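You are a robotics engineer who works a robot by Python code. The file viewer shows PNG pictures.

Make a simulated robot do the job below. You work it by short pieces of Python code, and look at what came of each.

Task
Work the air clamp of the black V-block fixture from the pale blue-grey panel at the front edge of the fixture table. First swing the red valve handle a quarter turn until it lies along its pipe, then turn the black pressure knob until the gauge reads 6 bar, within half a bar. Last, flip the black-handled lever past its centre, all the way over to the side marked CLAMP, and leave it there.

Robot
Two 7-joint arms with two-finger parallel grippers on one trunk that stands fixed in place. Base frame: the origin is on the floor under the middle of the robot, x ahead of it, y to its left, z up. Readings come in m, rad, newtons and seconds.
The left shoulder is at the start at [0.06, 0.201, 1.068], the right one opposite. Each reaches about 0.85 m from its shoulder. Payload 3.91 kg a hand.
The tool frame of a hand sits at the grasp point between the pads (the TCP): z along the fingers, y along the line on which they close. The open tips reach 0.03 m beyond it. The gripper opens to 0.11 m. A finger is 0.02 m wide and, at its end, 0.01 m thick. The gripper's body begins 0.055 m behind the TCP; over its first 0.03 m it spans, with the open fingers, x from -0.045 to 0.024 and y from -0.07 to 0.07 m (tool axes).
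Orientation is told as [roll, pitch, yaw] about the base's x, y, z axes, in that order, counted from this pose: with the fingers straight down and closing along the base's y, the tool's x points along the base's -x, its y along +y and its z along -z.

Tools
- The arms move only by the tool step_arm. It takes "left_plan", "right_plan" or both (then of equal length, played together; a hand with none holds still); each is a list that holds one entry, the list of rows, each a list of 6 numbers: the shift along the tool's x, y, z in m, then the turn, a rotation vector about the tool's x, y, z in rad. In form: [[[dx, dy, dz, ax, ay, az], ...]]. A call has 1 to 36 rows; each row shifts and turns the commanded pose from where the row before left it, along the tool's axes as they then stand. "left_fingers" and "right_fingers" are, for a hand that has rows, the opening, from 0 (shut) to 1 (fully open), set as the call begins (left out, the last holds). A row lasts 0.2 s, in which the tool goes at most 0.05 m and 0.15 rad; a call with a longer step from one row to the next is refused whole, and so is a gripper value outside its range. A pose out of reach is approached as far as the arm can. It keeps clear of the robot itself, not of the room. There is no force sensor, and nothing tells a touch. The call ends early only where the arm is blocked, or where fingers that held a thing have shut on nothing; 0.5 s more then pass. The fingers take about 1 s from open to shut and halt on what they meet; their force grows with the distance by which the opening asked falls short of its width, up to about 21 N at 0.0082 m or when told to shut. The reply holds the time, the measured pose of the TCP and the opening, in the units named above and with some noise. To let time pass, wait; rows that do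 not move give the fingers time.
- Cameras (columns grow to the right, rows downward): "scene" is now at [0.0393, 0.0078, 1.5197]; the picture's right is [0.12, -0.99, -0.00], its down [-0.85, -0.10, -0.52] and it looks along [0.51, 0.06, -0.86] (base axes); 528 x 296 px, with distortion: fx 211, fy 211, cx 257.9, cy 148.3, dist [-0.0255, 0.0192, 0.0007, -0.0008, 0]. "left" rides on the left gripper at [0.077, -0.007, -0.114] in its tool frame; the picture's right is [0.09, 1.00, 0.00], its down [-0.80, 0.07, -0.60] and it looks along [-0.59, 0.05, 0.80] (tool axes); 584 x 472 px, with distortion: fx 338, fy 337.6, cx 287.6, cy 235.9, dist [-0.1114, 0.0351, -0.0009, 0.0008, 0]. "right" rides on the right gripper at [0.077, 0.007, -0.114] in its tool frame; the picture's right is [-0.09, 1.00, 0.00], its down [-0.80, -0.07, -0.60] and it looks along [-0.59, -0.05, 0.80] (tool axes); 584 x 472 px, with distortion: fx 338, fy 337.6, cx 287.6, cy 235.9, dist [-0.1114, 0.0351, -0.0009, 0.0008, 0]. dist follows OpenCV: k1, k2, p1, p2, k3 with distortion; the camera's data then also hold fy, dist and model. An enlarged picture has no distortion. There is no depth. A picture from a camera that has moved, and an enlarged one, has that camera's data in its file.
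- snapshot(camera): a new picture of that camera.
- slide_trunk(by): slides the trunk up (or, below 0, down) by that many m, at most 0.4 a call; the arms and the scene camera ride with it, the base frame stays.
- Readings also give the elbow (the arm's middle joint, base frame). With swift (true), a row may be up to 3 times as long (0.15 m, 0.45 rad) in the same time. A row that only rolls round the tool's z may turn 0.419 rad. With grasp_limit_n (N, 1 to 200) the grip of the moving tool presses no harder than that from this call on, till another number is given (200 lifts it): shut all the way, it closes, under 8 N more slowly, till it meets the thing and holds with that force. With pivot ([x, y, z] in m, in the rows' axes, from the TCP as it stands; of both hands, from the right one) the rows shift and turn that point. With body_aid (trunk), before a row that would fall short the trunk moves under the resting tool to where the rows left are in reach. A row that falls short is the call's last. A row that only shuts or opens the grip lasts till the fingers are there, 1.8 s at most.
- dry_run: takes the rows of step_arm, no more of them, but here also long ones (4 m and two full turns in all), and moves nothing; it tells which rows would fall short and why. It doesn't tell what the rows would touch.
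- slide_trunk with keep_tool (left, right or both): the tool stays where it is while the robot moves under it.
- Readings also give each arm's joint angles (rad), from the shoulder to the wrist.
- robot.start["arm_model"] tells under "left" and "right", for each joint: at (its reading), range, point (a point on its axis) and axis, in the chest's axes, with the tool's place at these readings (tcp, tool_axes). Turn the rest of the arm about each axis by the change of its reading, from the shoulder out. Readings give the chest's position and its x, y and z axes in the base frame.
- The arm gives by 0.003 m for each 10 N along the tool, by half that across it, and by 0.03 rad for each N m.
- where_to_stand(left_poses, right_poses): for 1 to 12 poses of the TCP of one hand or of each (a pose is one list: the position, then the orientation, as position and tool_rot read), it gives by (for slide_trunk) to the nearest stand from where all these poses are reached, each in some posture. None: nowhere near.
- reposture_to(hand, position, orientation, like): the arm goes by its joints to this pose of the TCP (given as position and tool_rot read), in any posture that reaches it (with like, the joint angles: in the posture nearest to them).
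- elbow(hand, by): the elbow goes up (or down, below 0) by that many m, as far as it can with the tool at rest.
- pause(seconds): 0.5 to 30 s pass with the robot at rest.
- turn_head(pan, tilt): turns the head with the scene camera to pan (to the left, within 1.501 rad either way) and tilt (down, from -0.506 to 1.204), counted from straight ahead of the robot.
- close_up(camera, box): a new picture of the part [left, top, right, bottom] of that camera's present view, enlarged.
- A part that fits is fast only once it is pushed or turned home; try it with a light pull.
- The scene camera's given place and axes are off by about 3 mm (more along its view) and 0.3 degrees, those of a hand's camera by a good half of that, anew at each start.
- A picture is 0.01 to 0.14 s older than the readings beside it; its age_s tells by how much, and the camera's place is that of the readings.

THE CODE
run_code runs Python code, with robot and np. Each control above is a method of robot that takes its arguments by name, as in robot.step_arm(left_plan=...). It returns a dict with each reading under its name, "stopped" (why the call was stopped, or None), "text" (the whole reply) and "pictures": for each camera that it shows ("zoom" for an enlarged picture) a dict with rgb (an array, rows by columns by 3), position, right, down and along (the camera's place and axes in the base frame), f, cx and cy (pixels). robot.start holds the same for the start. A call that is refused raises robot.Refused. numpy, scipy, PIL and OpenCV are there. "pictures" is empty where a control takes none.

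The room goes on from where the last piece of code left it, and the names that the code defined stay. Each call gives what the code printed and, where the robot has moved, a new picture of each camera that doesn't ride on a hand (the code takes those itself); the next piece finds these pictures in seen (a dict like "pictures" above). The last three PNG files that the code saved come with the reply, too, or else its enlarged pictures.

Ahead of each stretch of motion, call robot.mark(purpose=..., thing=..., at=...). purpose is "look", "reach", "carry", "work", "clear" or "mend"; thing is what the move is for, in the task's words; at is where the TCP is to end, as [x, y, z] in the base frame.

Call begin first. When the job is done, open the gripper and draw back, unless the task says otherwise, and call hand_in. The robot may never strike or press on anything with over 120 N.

Request:
begin()

```text
The code runs in /workdir/runs/start0.
time: 0.0
left_position: [0.4033, 0.2565, 1.203]
left_tool_rot: [0.0, 0.001, 0.0]
left_opening: 0.1097
left_joint angles: [-0.099, 0.105, 0.093, 1.473, -0.354, 1.632, 0.182]
left_elbow: [0.0954, 0.3135, 1.3854]
right_position: [0.3953, -0.3947, 1.2509]
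right_tool_rot: [-0.001, 0.002, 0.0]
right_opening: 0.1099
right_joint angles: [-0.232, 0.122, -0.45, 1.162, -0.295, 1.782, -0.288]
right_elbow: [0.1003, -0.3061, 1.3873]
trunk travel left (down, up): [-0.512, 0.078]
chest position: [0.0009, 0.0003, 1.0721]
chest axes: [[1.0, 0.0004, -0.0013], [-0.0004, 1.0, 0.0002], [0.0013, -0.0002, 1.0]]
head pan, tilt: [0.12, 1.028]
at 0 s; pictures: scene
```

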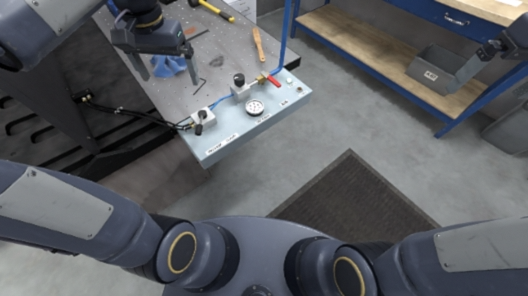

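```python
from PIL import Image
import cv2
print(robot.start.keys())
print(robot.start['arm_model'])
s=robot.start['pictures']['scene']
print({k:v for k,v in s.items() if k!='rgb'})
z=robot.close_up(camera='scene',box=[170,50,330,180])
zz=z['pictures']['zoom'];print({k:v for k,v in zz.items() if k!='rgb'},zz['rgb'].shape)
Image.fromarray(zz['rgb']).save('z0.png')
L=robot.snapshot(camera='left')['pictures']['left'];R=robot.snapshot(camera='right')['pictures']['right']
Image.fromarray(L['rgb']).save('l0.png');Image.fromarray(R['rgb']).save('r0.png')
print({k:v for k,v in L.items() if k!='rgb'})
```

```text
dict_keys(['stopped', 'text', 'time', 'left_position', 'left_tool_rot', 'left_opening', 'left_joint angles', 'left_elbow', 'right_position', 'right_tool_rot', 'right_opening', 'right_joint angles', 'right_elbow', 'trunk travel left (down, up)', 'chest position', 'chest axes', 'head pan, tilt', 'pictures', 'arm_model'])
{'left': {'at': [-0.10036, 0.10385, 0.0918, 1.47219, -0.35343, 1.63136, 0.18221], 'range': [[-2.25147, 2.25147], [-1.46608, 2.05949], [-2.56563, 2.56563], [0.03491, 2.6529], [-2.86234, 2.86234], [-2.00713, 2.00713], [-3.00197, 3.00197]], 'point': [[0.0588, 0.1464, -0.1559], [0.0586, 0.2016, -0.0047], [0.0689, 0.2352, 0.0904], [0.0931, 0.3137, 0.3123], [0.1911, 0.2956, 0.3185], [0.3993, 0.2573, 0.3317], [0.3994, 0.2573, 0.2617]], 'axis': [[-0.0012, 0.3431, 0.9393], [0.1006, 0.9346, -0.3412], [-0.1019, -0.3315, -0.938], [0.1909, 0.9188, -0.3455], [-0.9816, 0.1806, -0.0621], [0.1809, 0.9835, 0.0], [-0.0016, 0.0003, 1.0]], 'slides': [False, False, False, False, False, False, False], 'tcp': [0.3996, 0.2573, 0.1267], 'tool_axes': [[-1.0, -0.0003, -0.0016], [-0.0003, 1.0, -0.0003], [0.0016, -0.0003, -1.0]]}, 'right': {'at': [-0.23248, 0.12252, -0.45012, 1.16291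, -0.29514, 1.78216, -0.28763], 'range': [[-2.25147, 2.25147], [-1.46608, 2.05949], [-2.56563, 2.56563], [0.03491, 2.6529], [-2.86234, 2.86234], [-2.00713, 2.00713], [-3.00197, 3.00197]], 'point': [[0.0588, -0.146, -0.1559], [0.0586, -0.2012, -0.0047], [0.0705, -0.233, 0.0909], [0.0984, -0.3072, 0.3138], [0.192, -0.3349, 0.3349], [0.3908, -0.3937, 0.3798], [0.3909, -0.3937, 0.3098]], 'axis': [[0.0012, 0.3427, -0.9395], [-0.2308, 0.9142, 0.3332], [0.1177, -0.3137, 0.9422], [0.2123, 0.9348, 0.2847], [0.9372, -0.2773, 0.2115], [0.2836, 0.9589, 0.0004], [0.0017, -0.0001, -1.0]], 'slides': [False, False, False, False, False, False, False], 'tcp': [0.3912, -0.3938, 0.1748], 'tool_axes': [[-1.0, -0.0001, -0.0017], [-0.0001, 1.0, -0.0001], [0.0017, -0.0001, -1.0]]}}
{'position': array([0.0393, 0.0078, 1.5197]), 'right': array([ 1.200e-01, -9.928e-01, -4.000e-04]), 'down': array([-0.8509, -0.1026, -0.5152]), 'along': array([ 0.5114,  0.0621, -0.8571]), 'f': 211.0, 'cx': 257.9, 'cy': 148.3, 'fy': 211.0, 'dist': array([-0.0255,  0.0192,  0.0007, -0.0008,  0.    ]), 'model': 'radial', 'age_s': 0.035}
{'position': array([0.0393, 0.0078, 1.5197]), 'right': array([ 1.200e-01, -9.928e-01, -4.000e-04]), 'down': array([-0.8509, -0.1026, -0.5152]), 'along': array([ 0.5114,  0.0621, -0.8571]), 'f': 477.4, 'cx': 281.8, 'cy': 224.1, 'age_s': 0.035} (296, 528, 3)
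{'position': array([0.3259, 0.2502, 1.3173]), 'right': array([-8.97e-02,  9.96e-01, -2.00e-04]), 'down': array([0.8021, 0.0723, 0.5928]), 'along': array([ 0.5904,  0.053 , -0.8054]), 'f': 338.0, 'cx': 287.6, 'cy': 235.9, 'fy': 337.6, 'dist': array([-0.1114,  0.0351, -0.0009,  0.0008,  0.    ]), 'model': 'radial', 'age_s': 0.044}
at 0 s; pictures: z0.png, l0.png, r0.png
```

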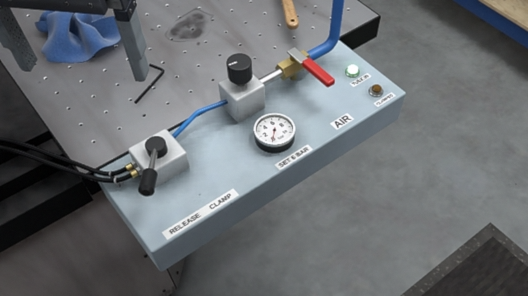

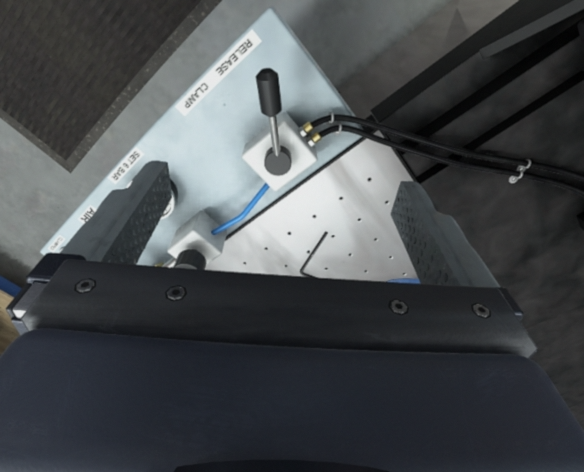

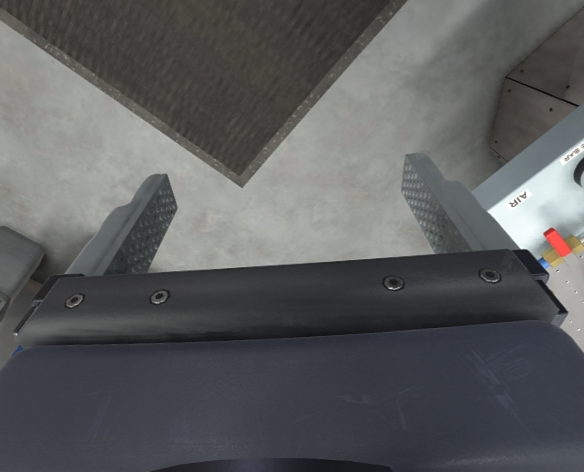

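```python
P={}
def cu(name,cam,box,scale=2):
    z=robot.close_up(camera=cam,box=box)['pictures']['zoom']
    P[name]=z
    im=Image.fromarray(z['rgb'])
    im=im.resize((im.width*scale,im.height*scale),Image.BICUBIC)
    im.save(name+'.png')
    z['scale']=scale
    print(name,z['rgb'].shape,z['f'],z['cx'],z['cy'])
    return z
cu('s_valve','scene',[222,58,310,107])
cu('s_lever','scene',[160,98,248,147])
cu('s_gauge','scene',[222,90,310,139])
```

```text
s_valve (296, 528, 3) 1259.2 214.8 542.6
s_lever (296, 528, 3) 1259.2 586.8 302.8
s_gauge (296, 528, 3) 1261.5 215.2 350.8
at 0 s; pictures: s_valve.png, s_lever.png, s_gauge.png
```

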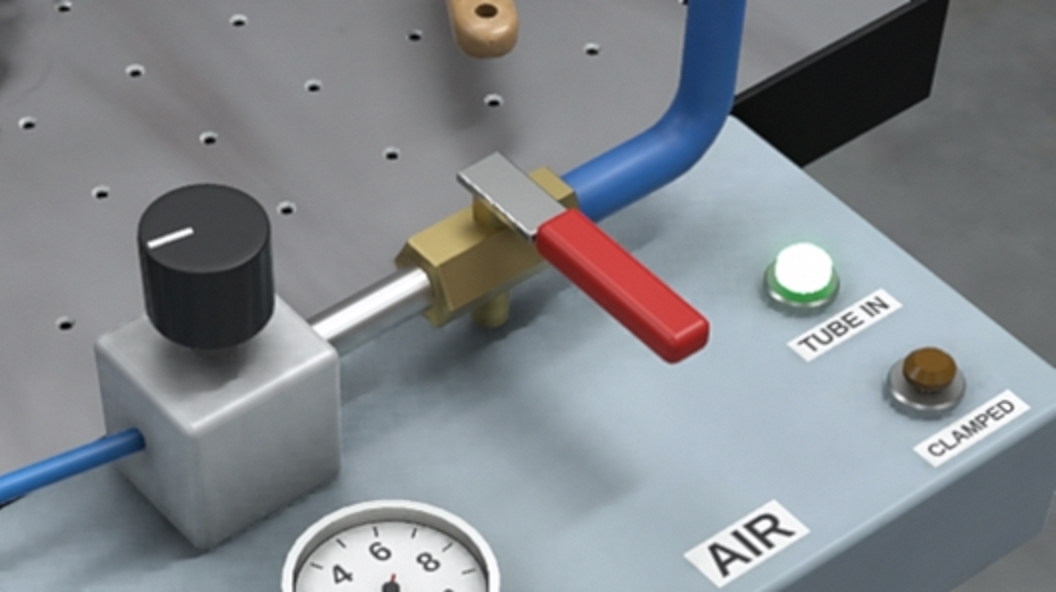

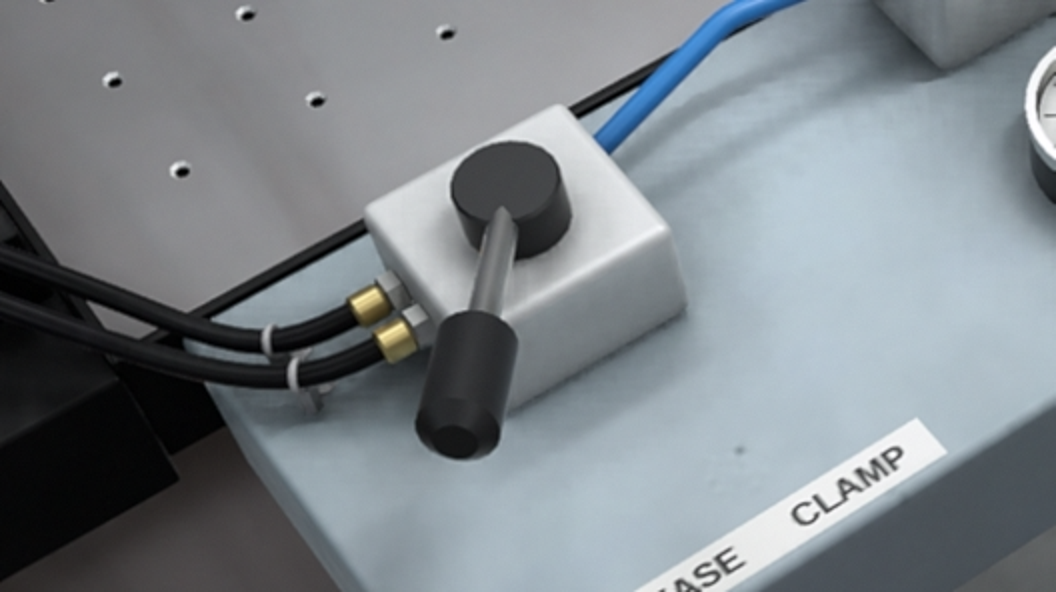

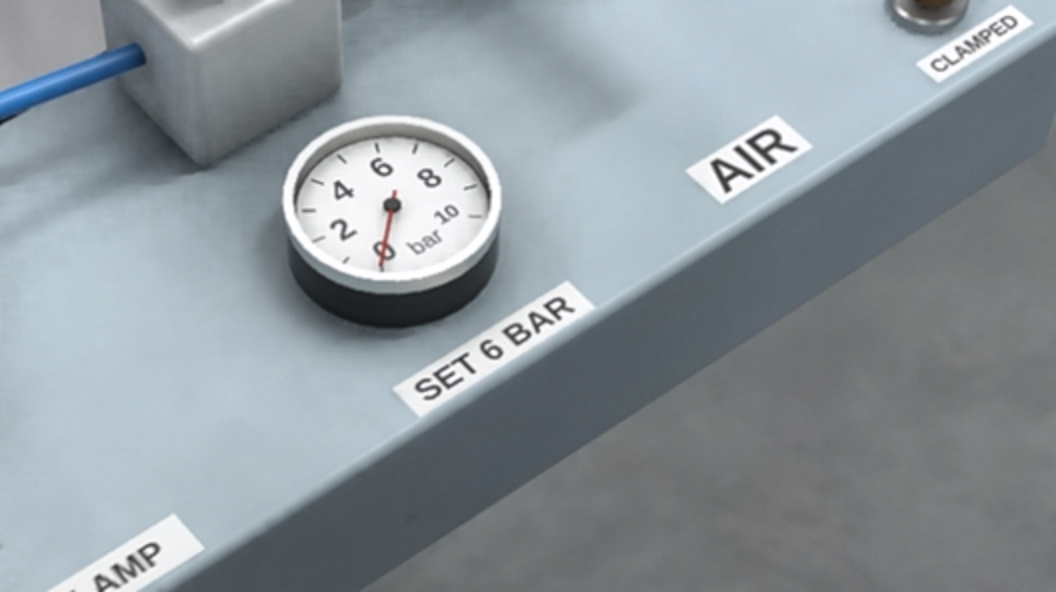

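```python
cu('l_lever','left',[200,50,370,200])
cu('l_knob','left',[110,160,270,290])
cu('r_valve','right',[484,170,584,290])
```

```text
l_lever (475, 584, 3) 1019.4 300.7 583.2
l_knob (475, 584, 3) 1184.7 645.5 276.9
r_valve (475, 584, 3) 1241.2 -614.0 259.6
at 0 s; pictures: l_lever.png, l_knob.png, r_valve.png
```

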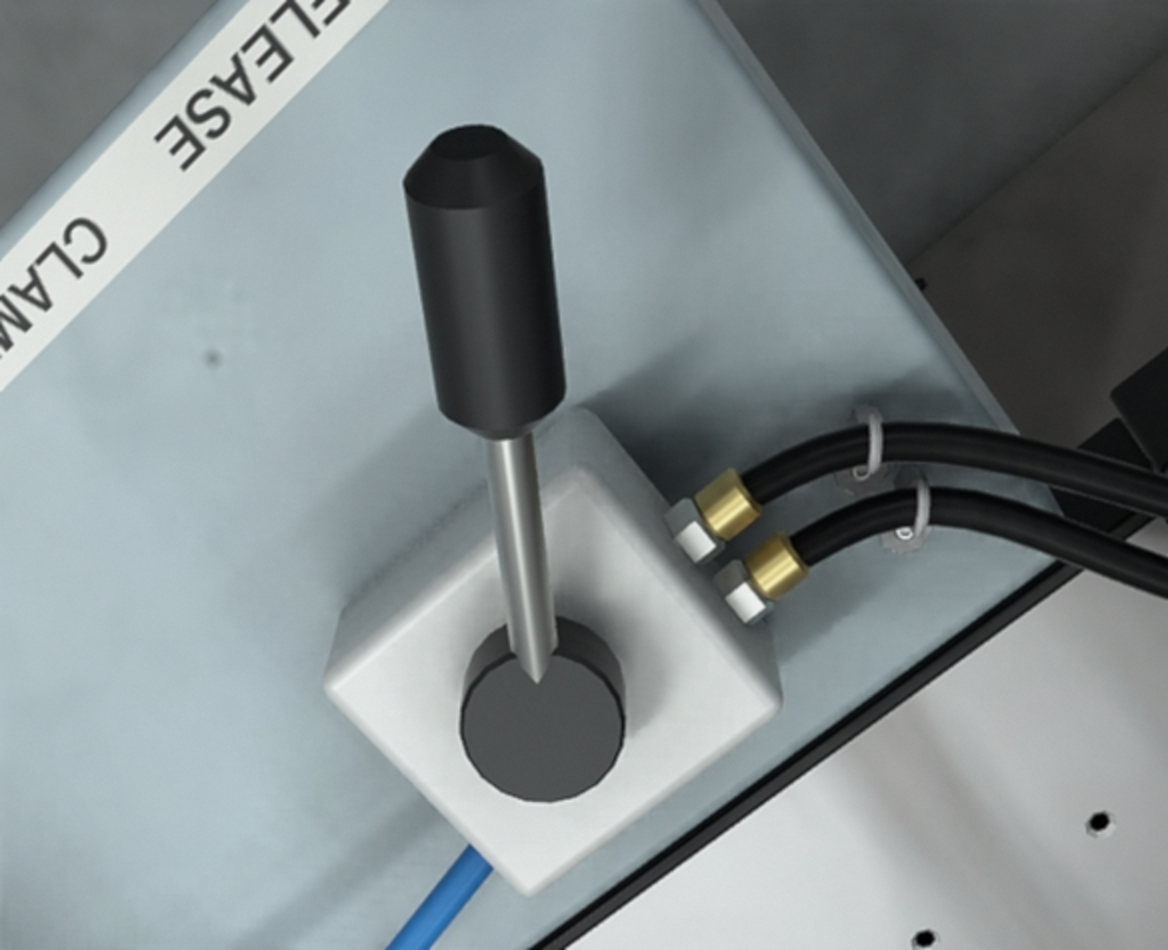

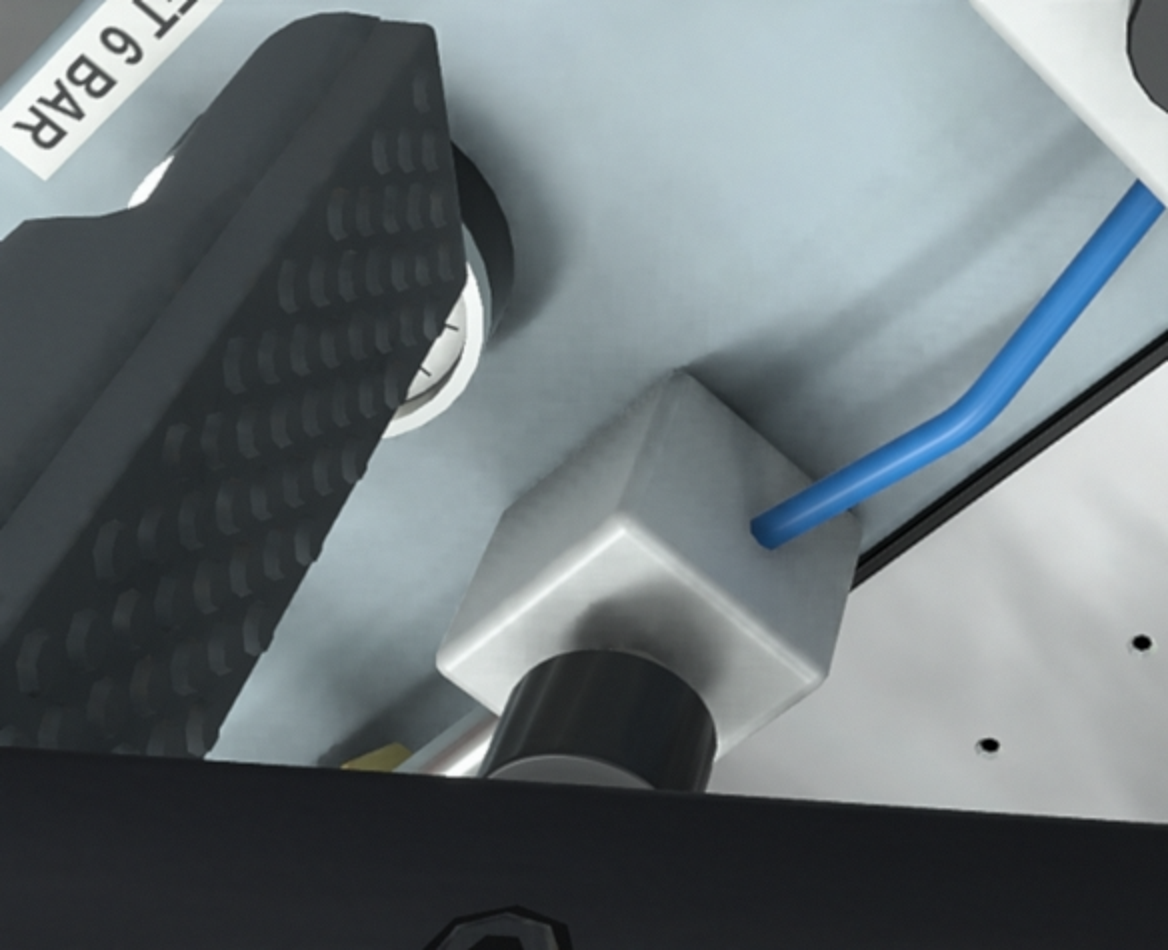

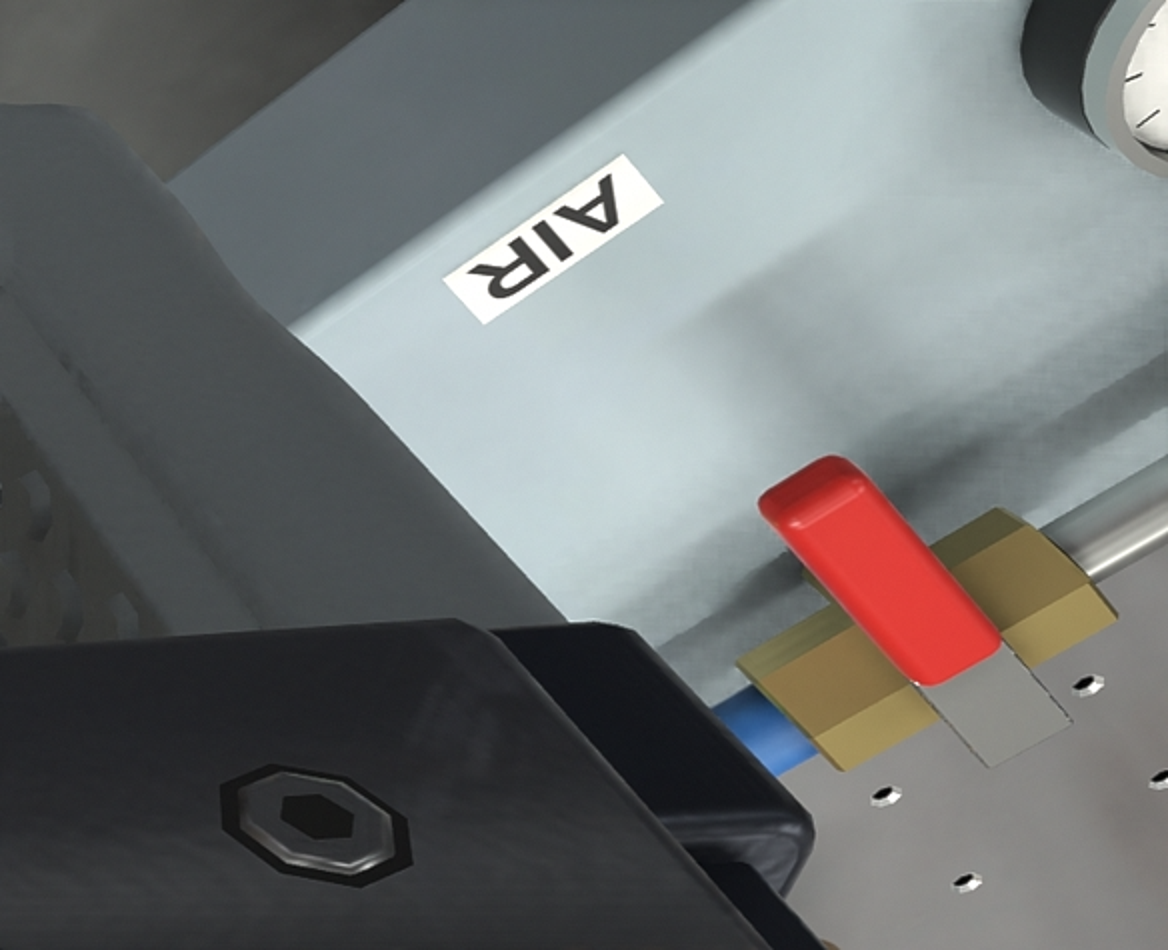

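```python
np.set_printoptions(precision=4,suppress=True)
def ray(n,u,v):
    z=P[n];s=z.get('scale',1)
    u=(u+.5)/s-.5;v=(v+.5)/s-.5
    if 'dist' in z:
        K=np.array([[z['f'],0,z['cx']],[0,z['fy'],z['cy']],[0,0,1]])
        x,y=cv2.undistortPoints(np.array([[[u,v]]],float),K,np.array(z['dist'])).ravel()
    else:
        x=(u-z['cx'])/z['f'];y=(v-z['cy'])/z['f']
    d=np.array(z['along'])+x*np.array(z['right'])+y*np.array(z['down'])
    return np.array(z['position']),d/np.linalg.norm(d)
def tri(*obs):
    A=np.zeros((3,3));b=np.zeros(3);rs=[ray(*o) for o in obs]
    for p,d in rs:
        M=np.eye(3)-np.outer(d,d);A+=M;b+=M@p
    X=np.linalg.solve(A,b)
    return X,np.array([np.linalg.norm(np.cross(X-p,d)) for p,d in rs])
def onz(n,u,v,z):
    p,d=ray(n,u,v);return p+d*(z-p[2])/d[2]
def proj(n,X):
    z=P[n];s=z.get('scale',1);d=np.array(X)-z['position']
    u=z['cx']+z['f']*(d@z['right'])/(d@z['along']);v=z['cy']+z['f']*(d@z['down'])/(d@z['along'])
    return np.array([(u+.5)*s-.5,(v+.5)*s-.5])
T={
'AIR tl':[('s_valve',685,554),('r_valve',663,202)],
'AIR bl':[('s_valve',721,587),('r_valve',624,154)],
'AIR br':[('s_valve',809,531),('r_valve',443,279)],
'AIR tr':[('s_valve',775,500),('r_valve',485,324)],
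'tab l':[('s_valve',458,174),('r_valve',1072,722)],
'tab r':[('s_valve',497,152),('r_valve',990,768)],
'red end top l':[('s_valve',672,346),('r_valve',859,484)],
'red end top r':[('s_valve',706,322),('r_valve',789,526)],
'red start':[('s_valve',558,221),('r_valve',966,667)],
'hub top':[('s_lever',506,183),('l_lever',542,725)],
'lever tip':[('s_lever',457,440),('l_lever',470,142)],
'lev blk fr':[('s_lever',668,227),('l_lever',329,686)],
'lev blk br':[('s_lever',560,104),('l_lever',528,892)],
'lev blk bl':[('s_lever',366,209),('l_lever',779,709)],
'rod top':[('s_lever',503,207),('l_lever',537,683)],
'spot':[('s_lever',740,450),('l_lever',211,358)],
'reg fl':[('s_valve',192,428),('l_knob',620,527)],
'reg fr':[('s_valve',337,351),('l_knob',440,663)],
'reg bl':[('s_valve',97,343),('l_knob',824,677)],
'reg fl bot':[('s_valve',204,550),('l_knob',680,368)],
}
for k,o in T.items(): print(k,*tri(*o))
```

```text
AIR tl [ 0.6145 -0.007   0.9018] [0.004 0.004]
AIR bl [ 0.6017 -0.0195  0.9019] [0.0039 0.0039]
AIR br [ 0.631  -0.0469  0.9004] [0.004 0.004]
AIR tr [ 0.6428 -0.0349  0.9013] [0.0038 0.0038]
tab l [0.7181 0.0805 0.9604] [0.0037 0.0037]
tab r [0.7308 0.0689 0.9601] [0.0037 0.0037]
red end top l [0.6446 0.0048 0.963 ] [0.0029 0.0029]
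red end top r [ 0.6545 -0.0052  0.9638] [0.0037 0.0037]
red start [0.695  0.0454 0.9648] [0.0032 0.0032]
hub top [0.4825 0.2527 0.9701] [0.0009 0.0009]
lever tip [0.384  0.2356 0.9872] [0.0005 0.0005]
lev blk fr [0.4883 0.2113 0.949 ] [0.0015 0.0015]
lev blk br [0.5271 0.2523 0.9531] [0.0016 0.0016]
lev blk bl [0.4823 0.2978 0.9532] [0.0004 0.0004]
rod top [0.4745 0.2513 0.9697] [0.0006 0.0006]
spot [0.4393 0.1848 0.9115] [0.0007 0.0007]
reg fl [0.5926 0.1489 0.9634] [0.0021 0.0021]
reg fr [0.6325 0.1101 0.9603] [0.0032 0.0032]
reg bl [0.627  0.1851 0.9616] [0.0023 0.0023]
reg fl bot [0.5904 0.1491 0.9121] [0.0024 0.0024]
at 0 s; pictures: none, as the robot has not moved
```

```python
cu('s_riser','scene',[200,0,360,90])
cu('s_table','scene',[90,0,270,100])
cu('s_valve2','scene',[245,66,289,91])
```

```text
s_riser (296, 528, 3) 683.5 191.1 485.5
s_table (296, 528, 3) 614.1 492.0 436.4
s_valve2 (296, 528, 3) 2467.6 156.7 967.4
at 0 s; pictures: s_riser.png, s_table.png, s_valve2.png
```

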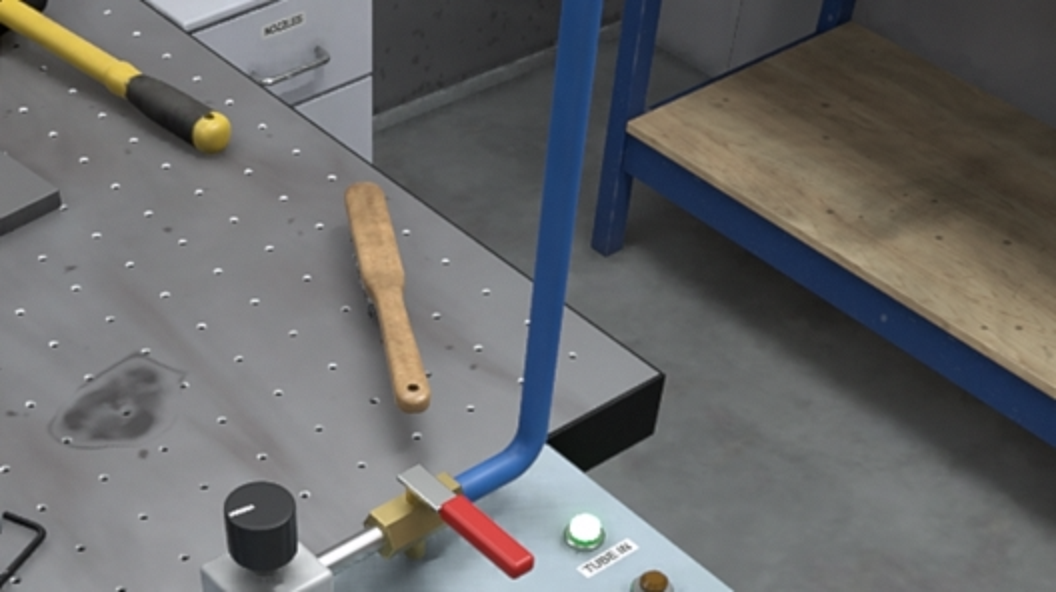

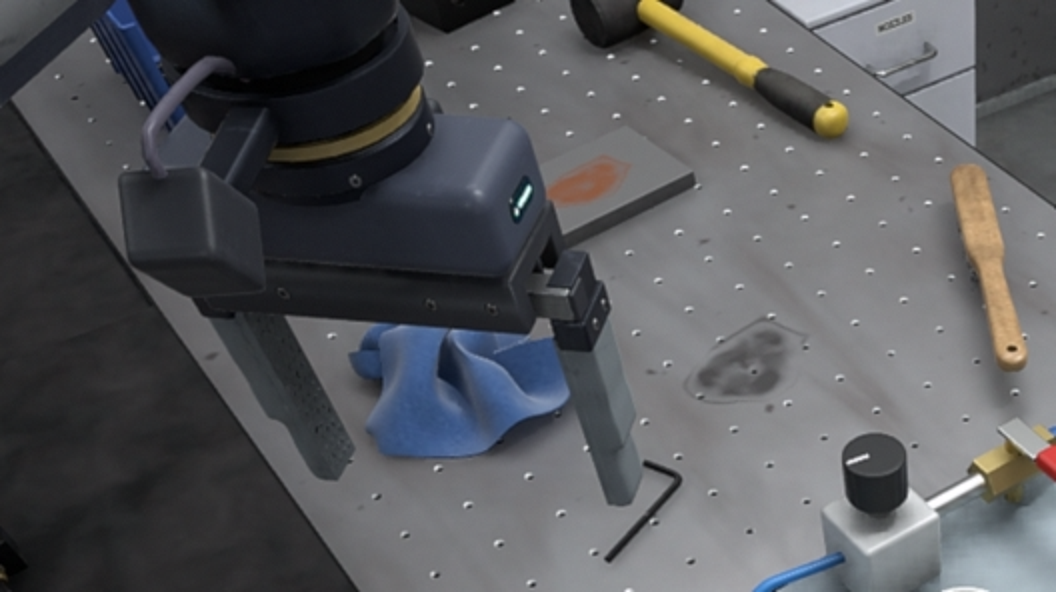

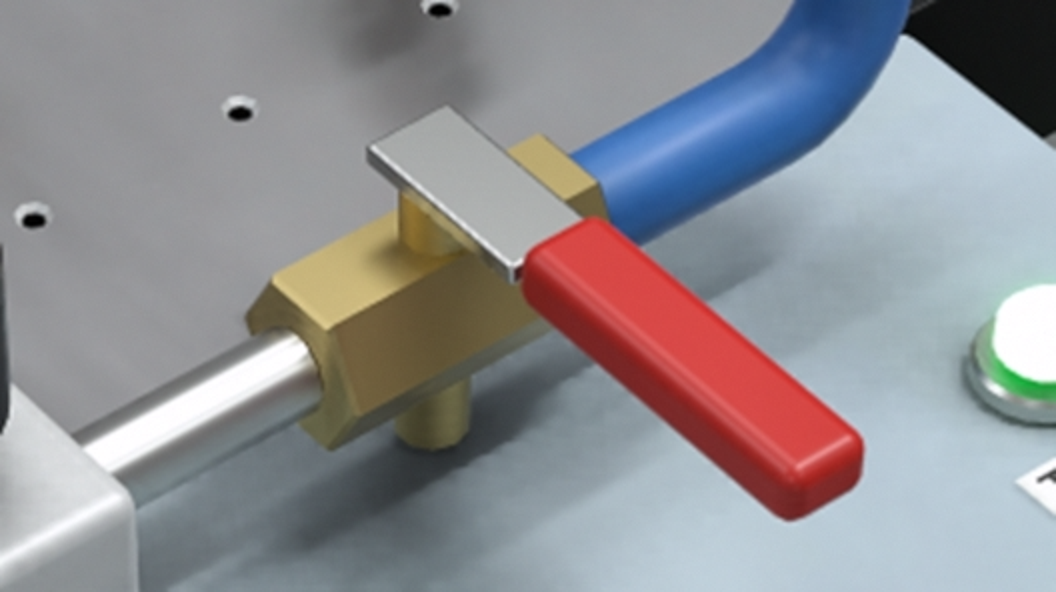

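```python
cu('s_lab','scene',[180,122,268,171])
cu('l_lab','left',[30,0,300,260])
cu('r_lab','right',[460,90,584,230])
```

```text
s_lab (296, 528, 3) 1262.6 467.4 158.9
l_lab (475, 584, 3) 566.0 517.2 431.4
r_lab (475, 584, 3) 1055.4 -434.7 493.6
at 0 s; pictures: s_lab.png, l_lab.png, r_lab.png
```

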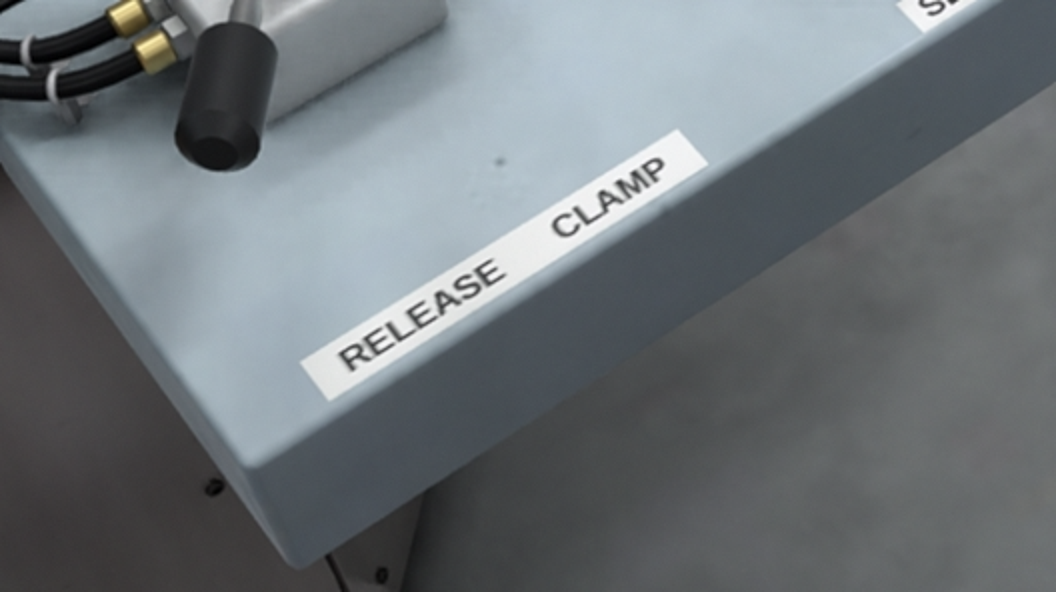

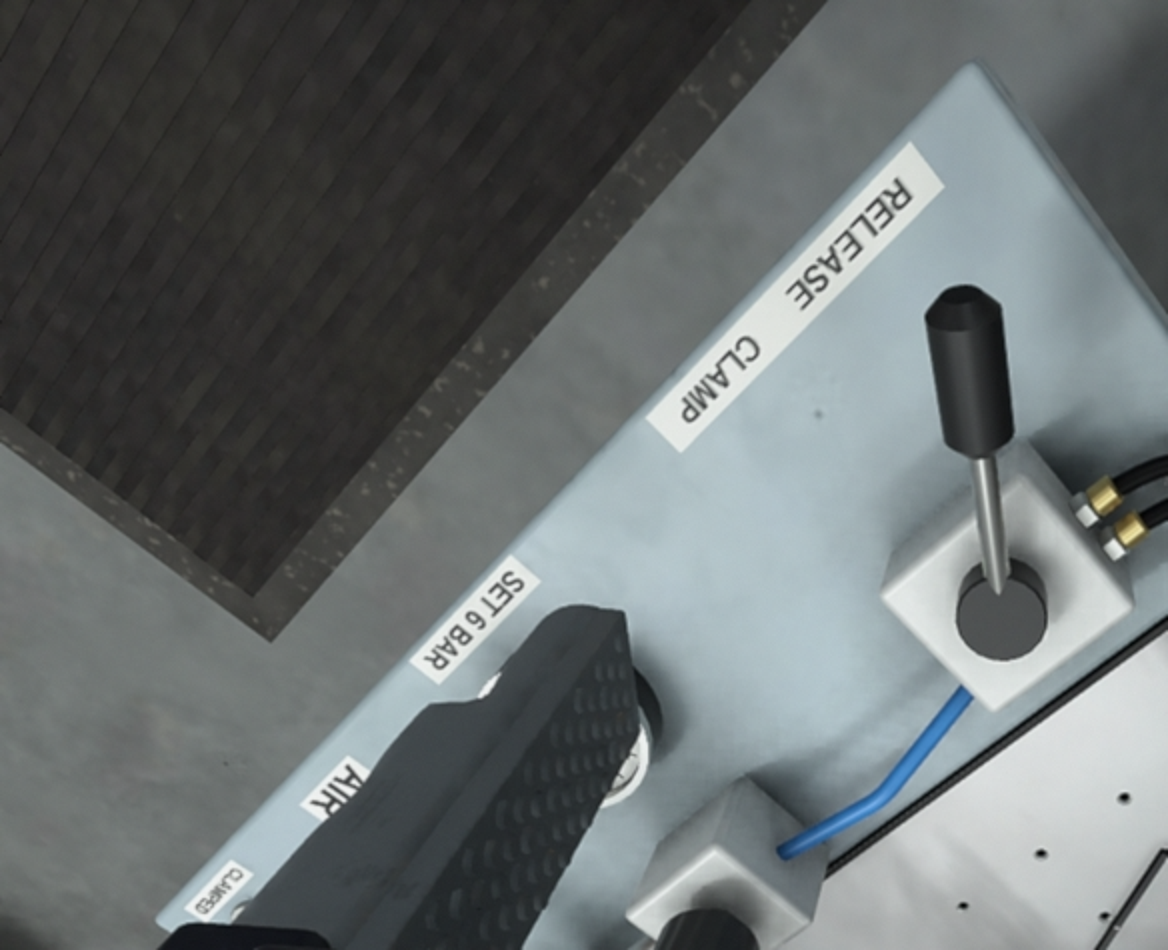

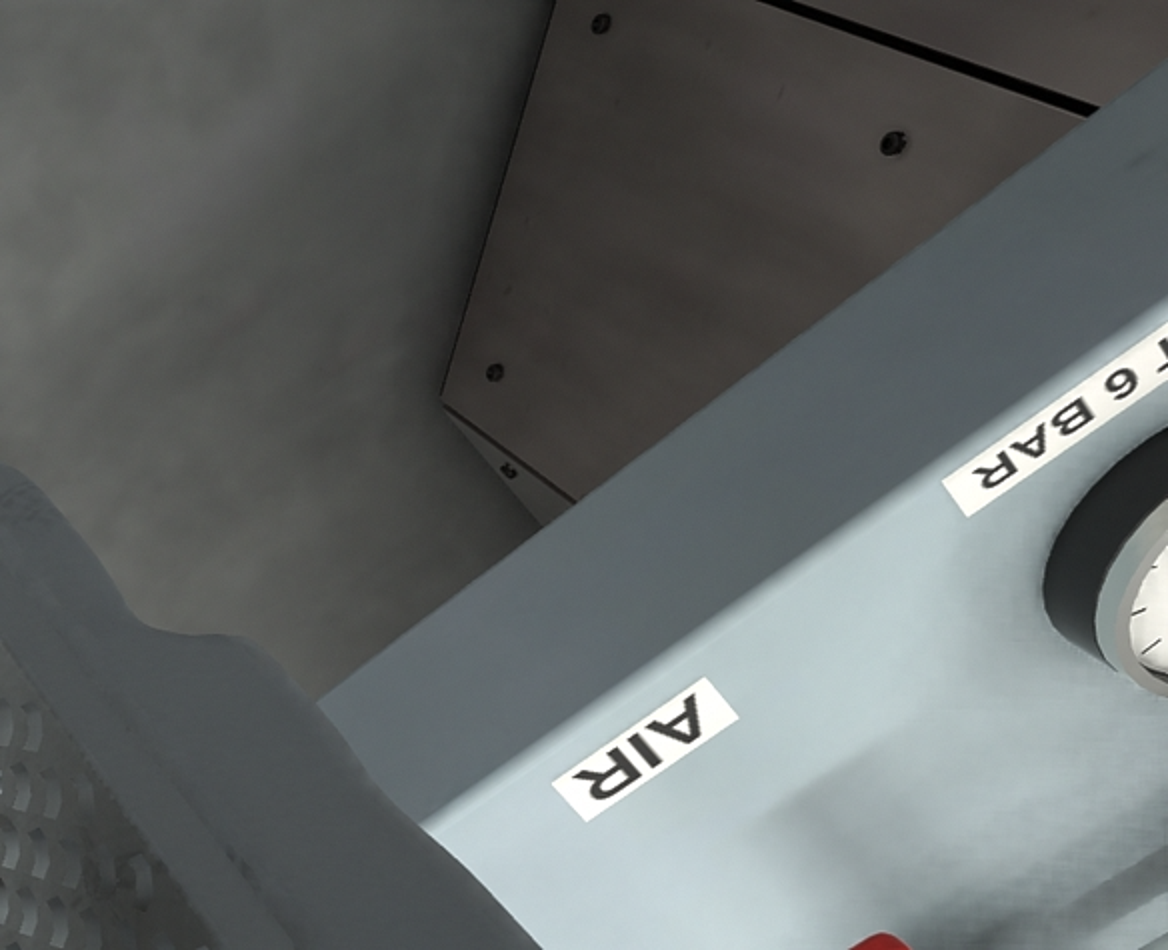

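```python
cu('s_mat','scene',[306,128,394,177])
cu('r_mat','right',[140,120,440,290])
cu('s_fing','scene',[120,45,208,94])
```

```text
s_mat (296, 528, 3) 1249.8 -285.5 123.4
r_mat (475, 584, 3) 636.3 287.4 297.9
s_fing (296, 528, 3) 1253.3 824.9 619.3
at 0 s; pictures: s_mat.png, r_mat.png, s_fing.png
```

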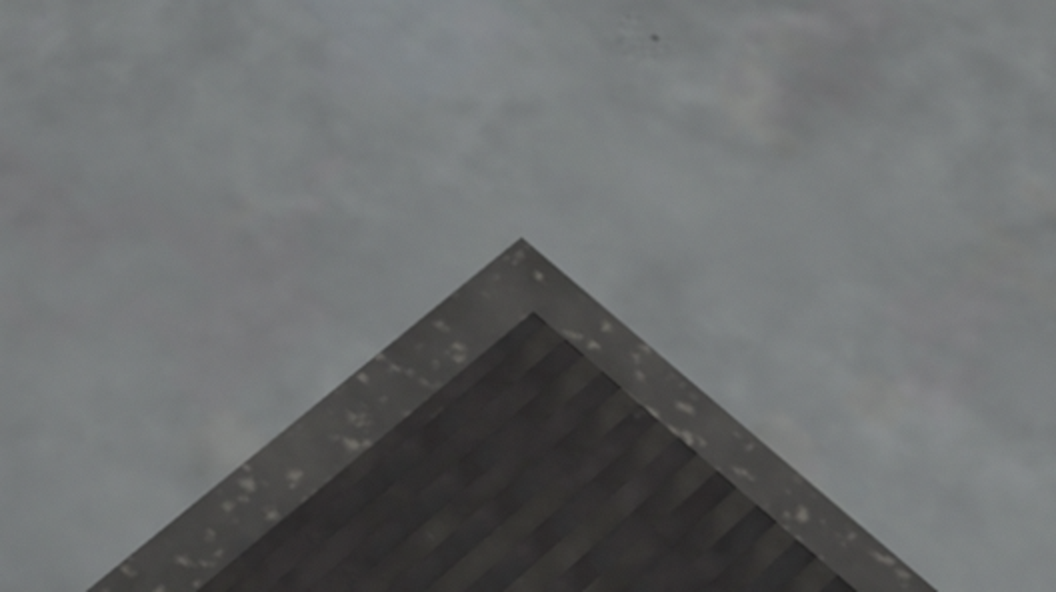

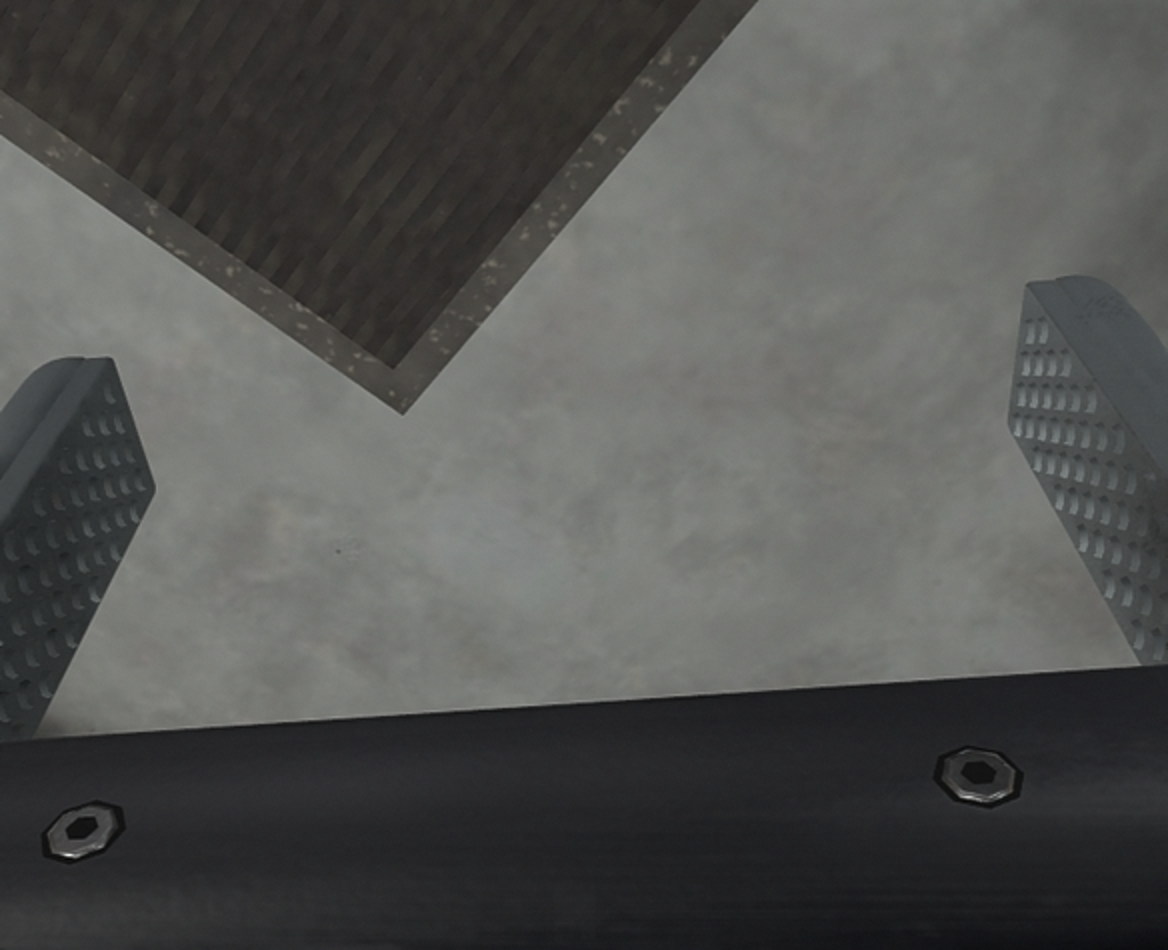

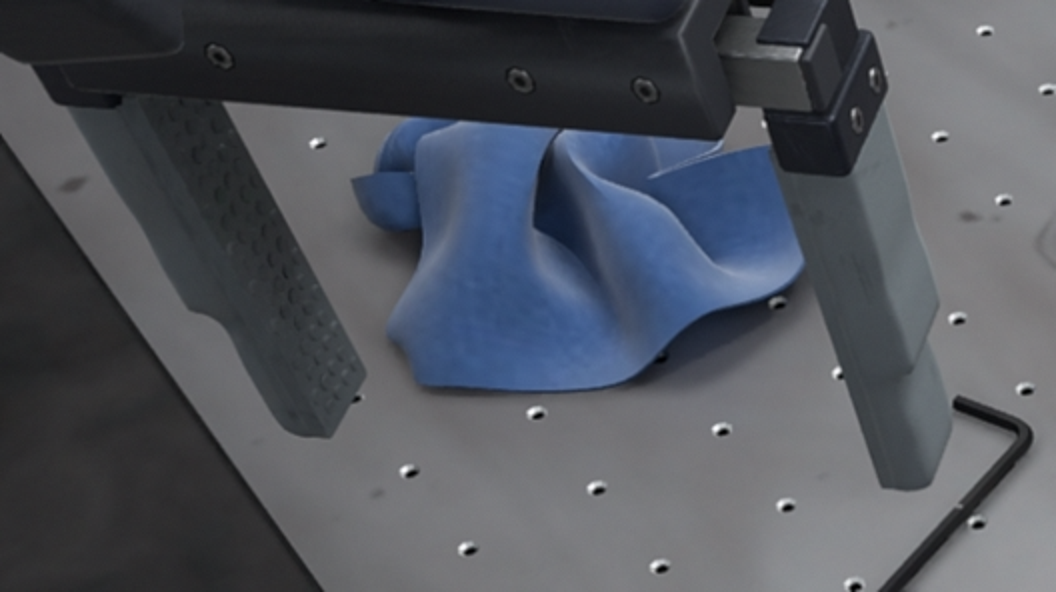

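```python
from scipy.optimize import least_squares
from scipy.spatial.transform import Rotation as Rot
T['AIR bl'].append(('l_lab',349,756));T['AIR br'].append(('l_lab',300,805))
T.update({
'RC tl':[('s_lab',300,362),('l_lab',944,186)],
'RC bl':[('s_lab',328,401),('l_lab',910,142)],
'RC br':[('s_lab',709,163),('l_lab',646,417)],
'RC tr':[('s_lab',678,129),('l_lab',681,452)],
'SET tl':[('s_gauge',393,389),('l_lab',541,580)],
'SET bl':[('s_gauge',419,417),('l_lab',512,555)],
'SET br':[('s_gauge',596,307),('l_lab',409,662),('r_lab',941,481)],
'SET tr':[('s_gauge',569,281),('l_lab',438,685),('r_lab',968,517)],
'CL bl':[('s_valve',934,468),('l_lab',232,860)],
'CL br':[('s_valve',1030,408),('l_lab',185,909)],
'CL tl':[('s_valve',913,448),('l_lab',253,874)],
'mat':[('s_mat',522,237),('l_lab',272,642),('r_mat',403,415)],
'mat2':[('s_mat',533,312),('l_lab',254,597),('r_mat',395,370)],
'fspot':[('s_mat',654,37),('l_lab',225,763),('r_mat',338,551)],
'ftip':[('s_fing',880,487),('l_lab',624,611)],
})
CORR={c:np.zeros(6) for c in 'slr'}
def campose(n,corr=None):
    corr=CORR if corr is None else corr
    z=P[n];c=corr[n[0]]
    Rm=np.array([z['right'],z['down'],z['along']]).T
    return np.array(z['position'])+Rm@c[:3],Rm@Rot.from_rotvec(c[3:]).as_matrix()
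def proj(n,X,corr=None):
    z=P[n];s=z.get('scale',1);p,Rm=campose(n,corr);d=(np.array(X)-p)@Rm
    u=z['cx']+z['f']*d[...,0]/d[...,2];v=z['cy']+z['f']*d[...,1]/d[...,2]
    return np.stack([(u+.5)*s-.5,(v+.5)*s-.5],-1)
def ray(n,u,v):
    z=P[n];s=z.get('scale',1);p,Rm=campose(n)
    u=(u+.5)/s-.5;v=(v+.5)/s-.5
    d=Rm@np.array([(u-z['cx'])/z['f'],(v-z['cy'])/z['f'],1]);return p,d/np.linalg.norm(d)
def BA(T,extra=None):
    keys=list(T);X0=np.array([tri(*T[k])[0] for k in keys])
    def res(x,det=False):
        corr={c:x[6*i:6*i+6] for i,c in enumerate('slr')};zp=x[18];X=x[19:].reshape(-1,3)
        r=[corr['s']/np.array([.003,.003,.005,.005,.005,.005])]
        for c in 'lr': r.append(corr[c]/np.array([.002,.002,.003,.003,.003,.003]))
        for k,Xi in zip(keys,X):
            rr=[]
            for n,u,v in T[k]:
                sg=5 if k.startswith(('red','reg','lev blk')) else 1.5
                rr.append(proj(n,Xi,corr)-[u,v]);r.append(rr[-1]/sg)
            if k.split()[0] in('AIR','RC','SET','CL','spot'): r.append([(Xi[2]-zp)/.0005])
            if k=='fspot': r.append([Xi[2]/.002])
            if det: print(k,Xi,np.round(np.concatenate(rr),1))
        return np.concatenate(r)
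    x0=np.r_[np.concatenate([CORR[c] for c in 'slr']),.91,X0.ravel()]
    s=least_squares(res,x0,loss='soft_l1',x_scale=.001)
    res(s.x,True);print(s.x[:18].reshape(3,6),s.x[18],s.cost)
    return {c:s.x[6*i:6*i+6] for i,c in enumerate('slr')},dict(zip(keys,s.x[19:].reshape(-1,3)))
c,X=BA(T)
CORR.update(c)
```

```text
AIR tl [ 0.6147 -0.0098  0.8991] [-0.   0.6  0.   0.4]
AIR bl [ 0.6021 -0.0221  0.899 ] [-1.   0.2 -0.1  0.4 -1.  -0.3]
AIR br [ 0.6303 -0.0502  0.8988] [ 1.6  0.1  0.7  0.2  0.2 -0. ]
AIR tr [ 0.6427 -0.0378  0.899 ] [-0.1 -0.4 -0.1 -0.3]
tab l [0.7183 0.0776 0.9574] [-0. -0. -0. -0.]
tab r [0.7309 0.066  0.9573] [-0. -0. -0. -0.]
red end top l [0.6449 0.002  0.9608] [-0.3 -3.4 -0.5 -1.9]
red end top r [ 0.6546 -0.0081  0.9613] [0.  0.3 0.1 0.2]
red start [0.6952 0.0425 0.9622] [-0.2 -2.3 -0.3 -1.4]
hub top [0.4878 0.2534 0.956 ] [ 0.1 -0.1  0.1 -0.1]
lever tip [0.3848 0.2354 0.9768] [-1.9  1.2 -0.7  0.6]
lev blk fr [0.4925 0.2106 0.9361] [-1.2  1.5 -0.8  1. ]
lev blk br [0.5343 0.2531 0.9377] [-0.9  1.1 -0.6  0.8]
lev blk bl [0.489  0.3005 0.9363] [ 0.7 -0.6  0.4 -0.4]
rod top [0.4794 0.2519 0.9559] [ 0.8 -0.8  0.5 -0.5]
spot [0.4417 0.1832 0.8991] [ 0.8 -0.1  0.5 -0.2]
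reg fl [0.5981 0.1465 0.9532] [ 0.3 -0.7  0.2 -0.4]
reg fr [0.6374 0.1072 0.9509] [-1.   3.  -0.6  1.8]
reg bl [0.6343 0.1835 0.95  ] [ 0.4 -0.9  0.2 -0.6]
reg fl bot [0.5962 0.1468 0.8998] [-0.7  1.4 -0.4  0.9]
RC tl [0.3677 0.2251 0.8991] [0.6 0.2 0.7 0.1]
RC bl [0.3566 0.2142 0.8991] [ 1.  -0.4  1.2 -0.5]
RC br [0.4485 0.1219 0.8991] [-0.1  0.8 -0.2  0.8]
RC tr [0.4596 0.1331 0.8991] [-0.2  0.3 -0.2  0.4]
SET tl [0.5139 0.074  0.899 ] [-0.3  0.1 -0.4  0.3]
SET bl [0.5044 0.0648 0.899 ] [-0.2 -0.4 -0.3 -0.3]
SET br [0.5541 0.0146 0.8989] [-0.1 -0.2 -0.3 -0.5  0.1  0.2]
SET tr [0.5636 0.0242 0.8992] [-0.8 -0.9 -0.1 -0.4 -0.5 -0.5]
CL bl [ 0.6638 -0.0902  0.899 ] [ 0.1 -0.5  0.1 -0.7]
CL br [ 0.6958 -0.1222  0.899 ] [-0.1 -0.4 -0.1 -0.5]
CL tl [ 0.6717 -0.083   0.8991] [0.3 0.3 0.5 0.2]
mat [ 1.0371 -0.6594 -0.0018] [-0.5  0.6 -0.6  1.  -0.1  0.2]
mat2 [ 0.9729 -0.6582  0.0041] [-0.6 -0.3 -0.4  0.4 -0.9 -0.9]
fspot [ 1.2252 -0.7752  0.0001] [0.9 0.5 0.8 0.3 0.9 0.2]
ftip [0.3934 0.2    1.173 ] [-0.   0.1 -0.   0. ]
[[ 0.0006  0.0016 -0.0003 -0.0054  0.0035 -0.0012]
 [ 0.0004 -0.0008 -0.0019 -0.0024 -0.001   0.0005]
 [ 0.0001  0.0017  0.0028 -0.0007 -0.0012  0.0005]] 0.8990338165349575 9.952941101835993
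at 0 s; pictures: none, as the robot has not moved
```

```python
a=np.radians(-45.1);U=np.array([np.cos(a),np.sin(a),0]);V=np.array([-np.sin(a),np.cos(a),0]);Z=np.array([0,0,1.])
O=np.array([0.4878,0.2534,0])
def pf(X): X=np.array(X)-O;return np.array([X@U,X@V,X[2]])
def bf(u,v,z): return O+u*U+v*V+z*Z
for k in X: print(k,pf(X[k]))
def onv(n,u,v,vv):
    p,d=ray(n,u,v);t=(vv-(p-O)@V)/(d@V);return p+t*d
print('post base', pf(onz('s_valve2',432,424,.899)))
vv=0.028
for k,o in {'knob top':('s_valve',205,227),'knob top L':('s_valve',139,232),'knob top R':('s_valve',271,224),'riser1':('s_riser',536,410),'riser2':('s_riser',582,5),'pipe':('s_valve',370,308),'bluepipe':('s_valve',630,175),'stem':('s_valve2',433,232)}.items():
    print(k,pf(onv(*o,vv)))
for z in (.98,.99,1.0):
    print(z,[pf(onz('s_valve',u,v,z)) for u,v in((205,227),(139,232),(271,224))])
print('lamps',pf(onz('s_valve',802,285,.902)),pf(onz('s_valve',926,384,.902)))
print('gauge',pf(onz('s_gauge',392,204,.92)))
```

```text
AIR tl [ 0.276  -0.0959  0.8991]
AIR bl [ 0.2758 -0.1135  0.899 ]
AIR br [ 0.3157 -0.1134  0.8988]
AIR tr [ 0.3156 -0.0959  0.899 ]
tab l [0.2872 0.0392 0.9574]
tab r [0.3044 0.0399 0.9573]
red end top l [ 0.289  -0.0662  0.9608]
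red end top r [ 0.3029 -0.0665  0.9613]
red start [ 0.2957 -0.002   0.9622]
hub top [ 0.    -0.     0.956]
lever tip [-0.06   -0.0857  0.9768]
lev blk fr [ 0.0336 -0.0268  0.9361]
lev blk br [0.033  0.0327 0.9377]
lev blk bl [-0.0325  0.0341  0.9363]
rod top [-0.0049 -0.007   0.9559]
spot [ 0.0172 -0.0822  0.8991]
reg fl [0.1535 0.0026 0.9532]
reg fr [0.2092 0.0028 0.9509]
reg bl [0.1529 0.0545 0.95  ]
reg fl bot [0.152  0.0015 0.8998]
RC tl [-0.0648 -0.105   0.8991]
RC bl [-0.0649 -0.1206  0.8991]
RC br [ 0.0654 -0.1207  0.8991]
RC tr [ 0.0653 -0.1049  0.8991]
SET tl [ 0.1455 -0.1081  0.899 ]
SET bl [ 0.1453 -0.1214  0.899 ]
SET br [ 0.2159 -0.1216  0.8989]
SET tr [ 0.2159 -0.108   0.8992]
CL bl [ 0.3676 -0.1179  0.899 ]
CL br [ 0.4128 -0.1178  0.899 ]
CL tl [ 0.3681 -0.1072  0.8991]
mat [ 1.0343 -0.2552 -0.0018]
mat2 [ 0.9881 -0.2998  0.0041]
fspot [ 1.2492 -0.2037  0.0001]
ftip [-0.0288 -0.1046  1.173 ]
post base [0.2957 0.0304 0.899 ]
knob top [0.1806 0.028  0.999 ]
knob top L [0.1577 0.028  1.0091]
knob top R [0.2045 0.028  0.9876]
riser1 [0.3884 0.028  0.9643]
riser2 [0.3879 0.028  1.1906]
pipe [0.2417 0.028  0.9336]
bluepipe [0.3549 0.028  0.9301]
stem [0.2926 0.028  0.9447]
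0.98 [array([0.1924, 0.047 , 0.98  ]), array([0.1748, 0.0577, 0.98  ]), array([0.2094, 0.0354, 0.98  ])]
0.99 [array([0.1862, 0.037 , 0.99  ]), array([0.1689, 0.0475, 0.99  ]), array([0.2029, 0.0256, 0.99  ])]
1.0 [array([0.1799, 0.027 , 1.    ]), array([0.163 , 0.0373, 1.    ]), array([0.1964, 0.0159, 1.    ])]
lamps [ 0.3893 -0.0279  0.902 ] [ 0.39   -0.0899  0.902 ]
gauge [ 0.1799 -0.0635  0.92  ]
at 0 s; pictures: none, as the robot has not moved
```

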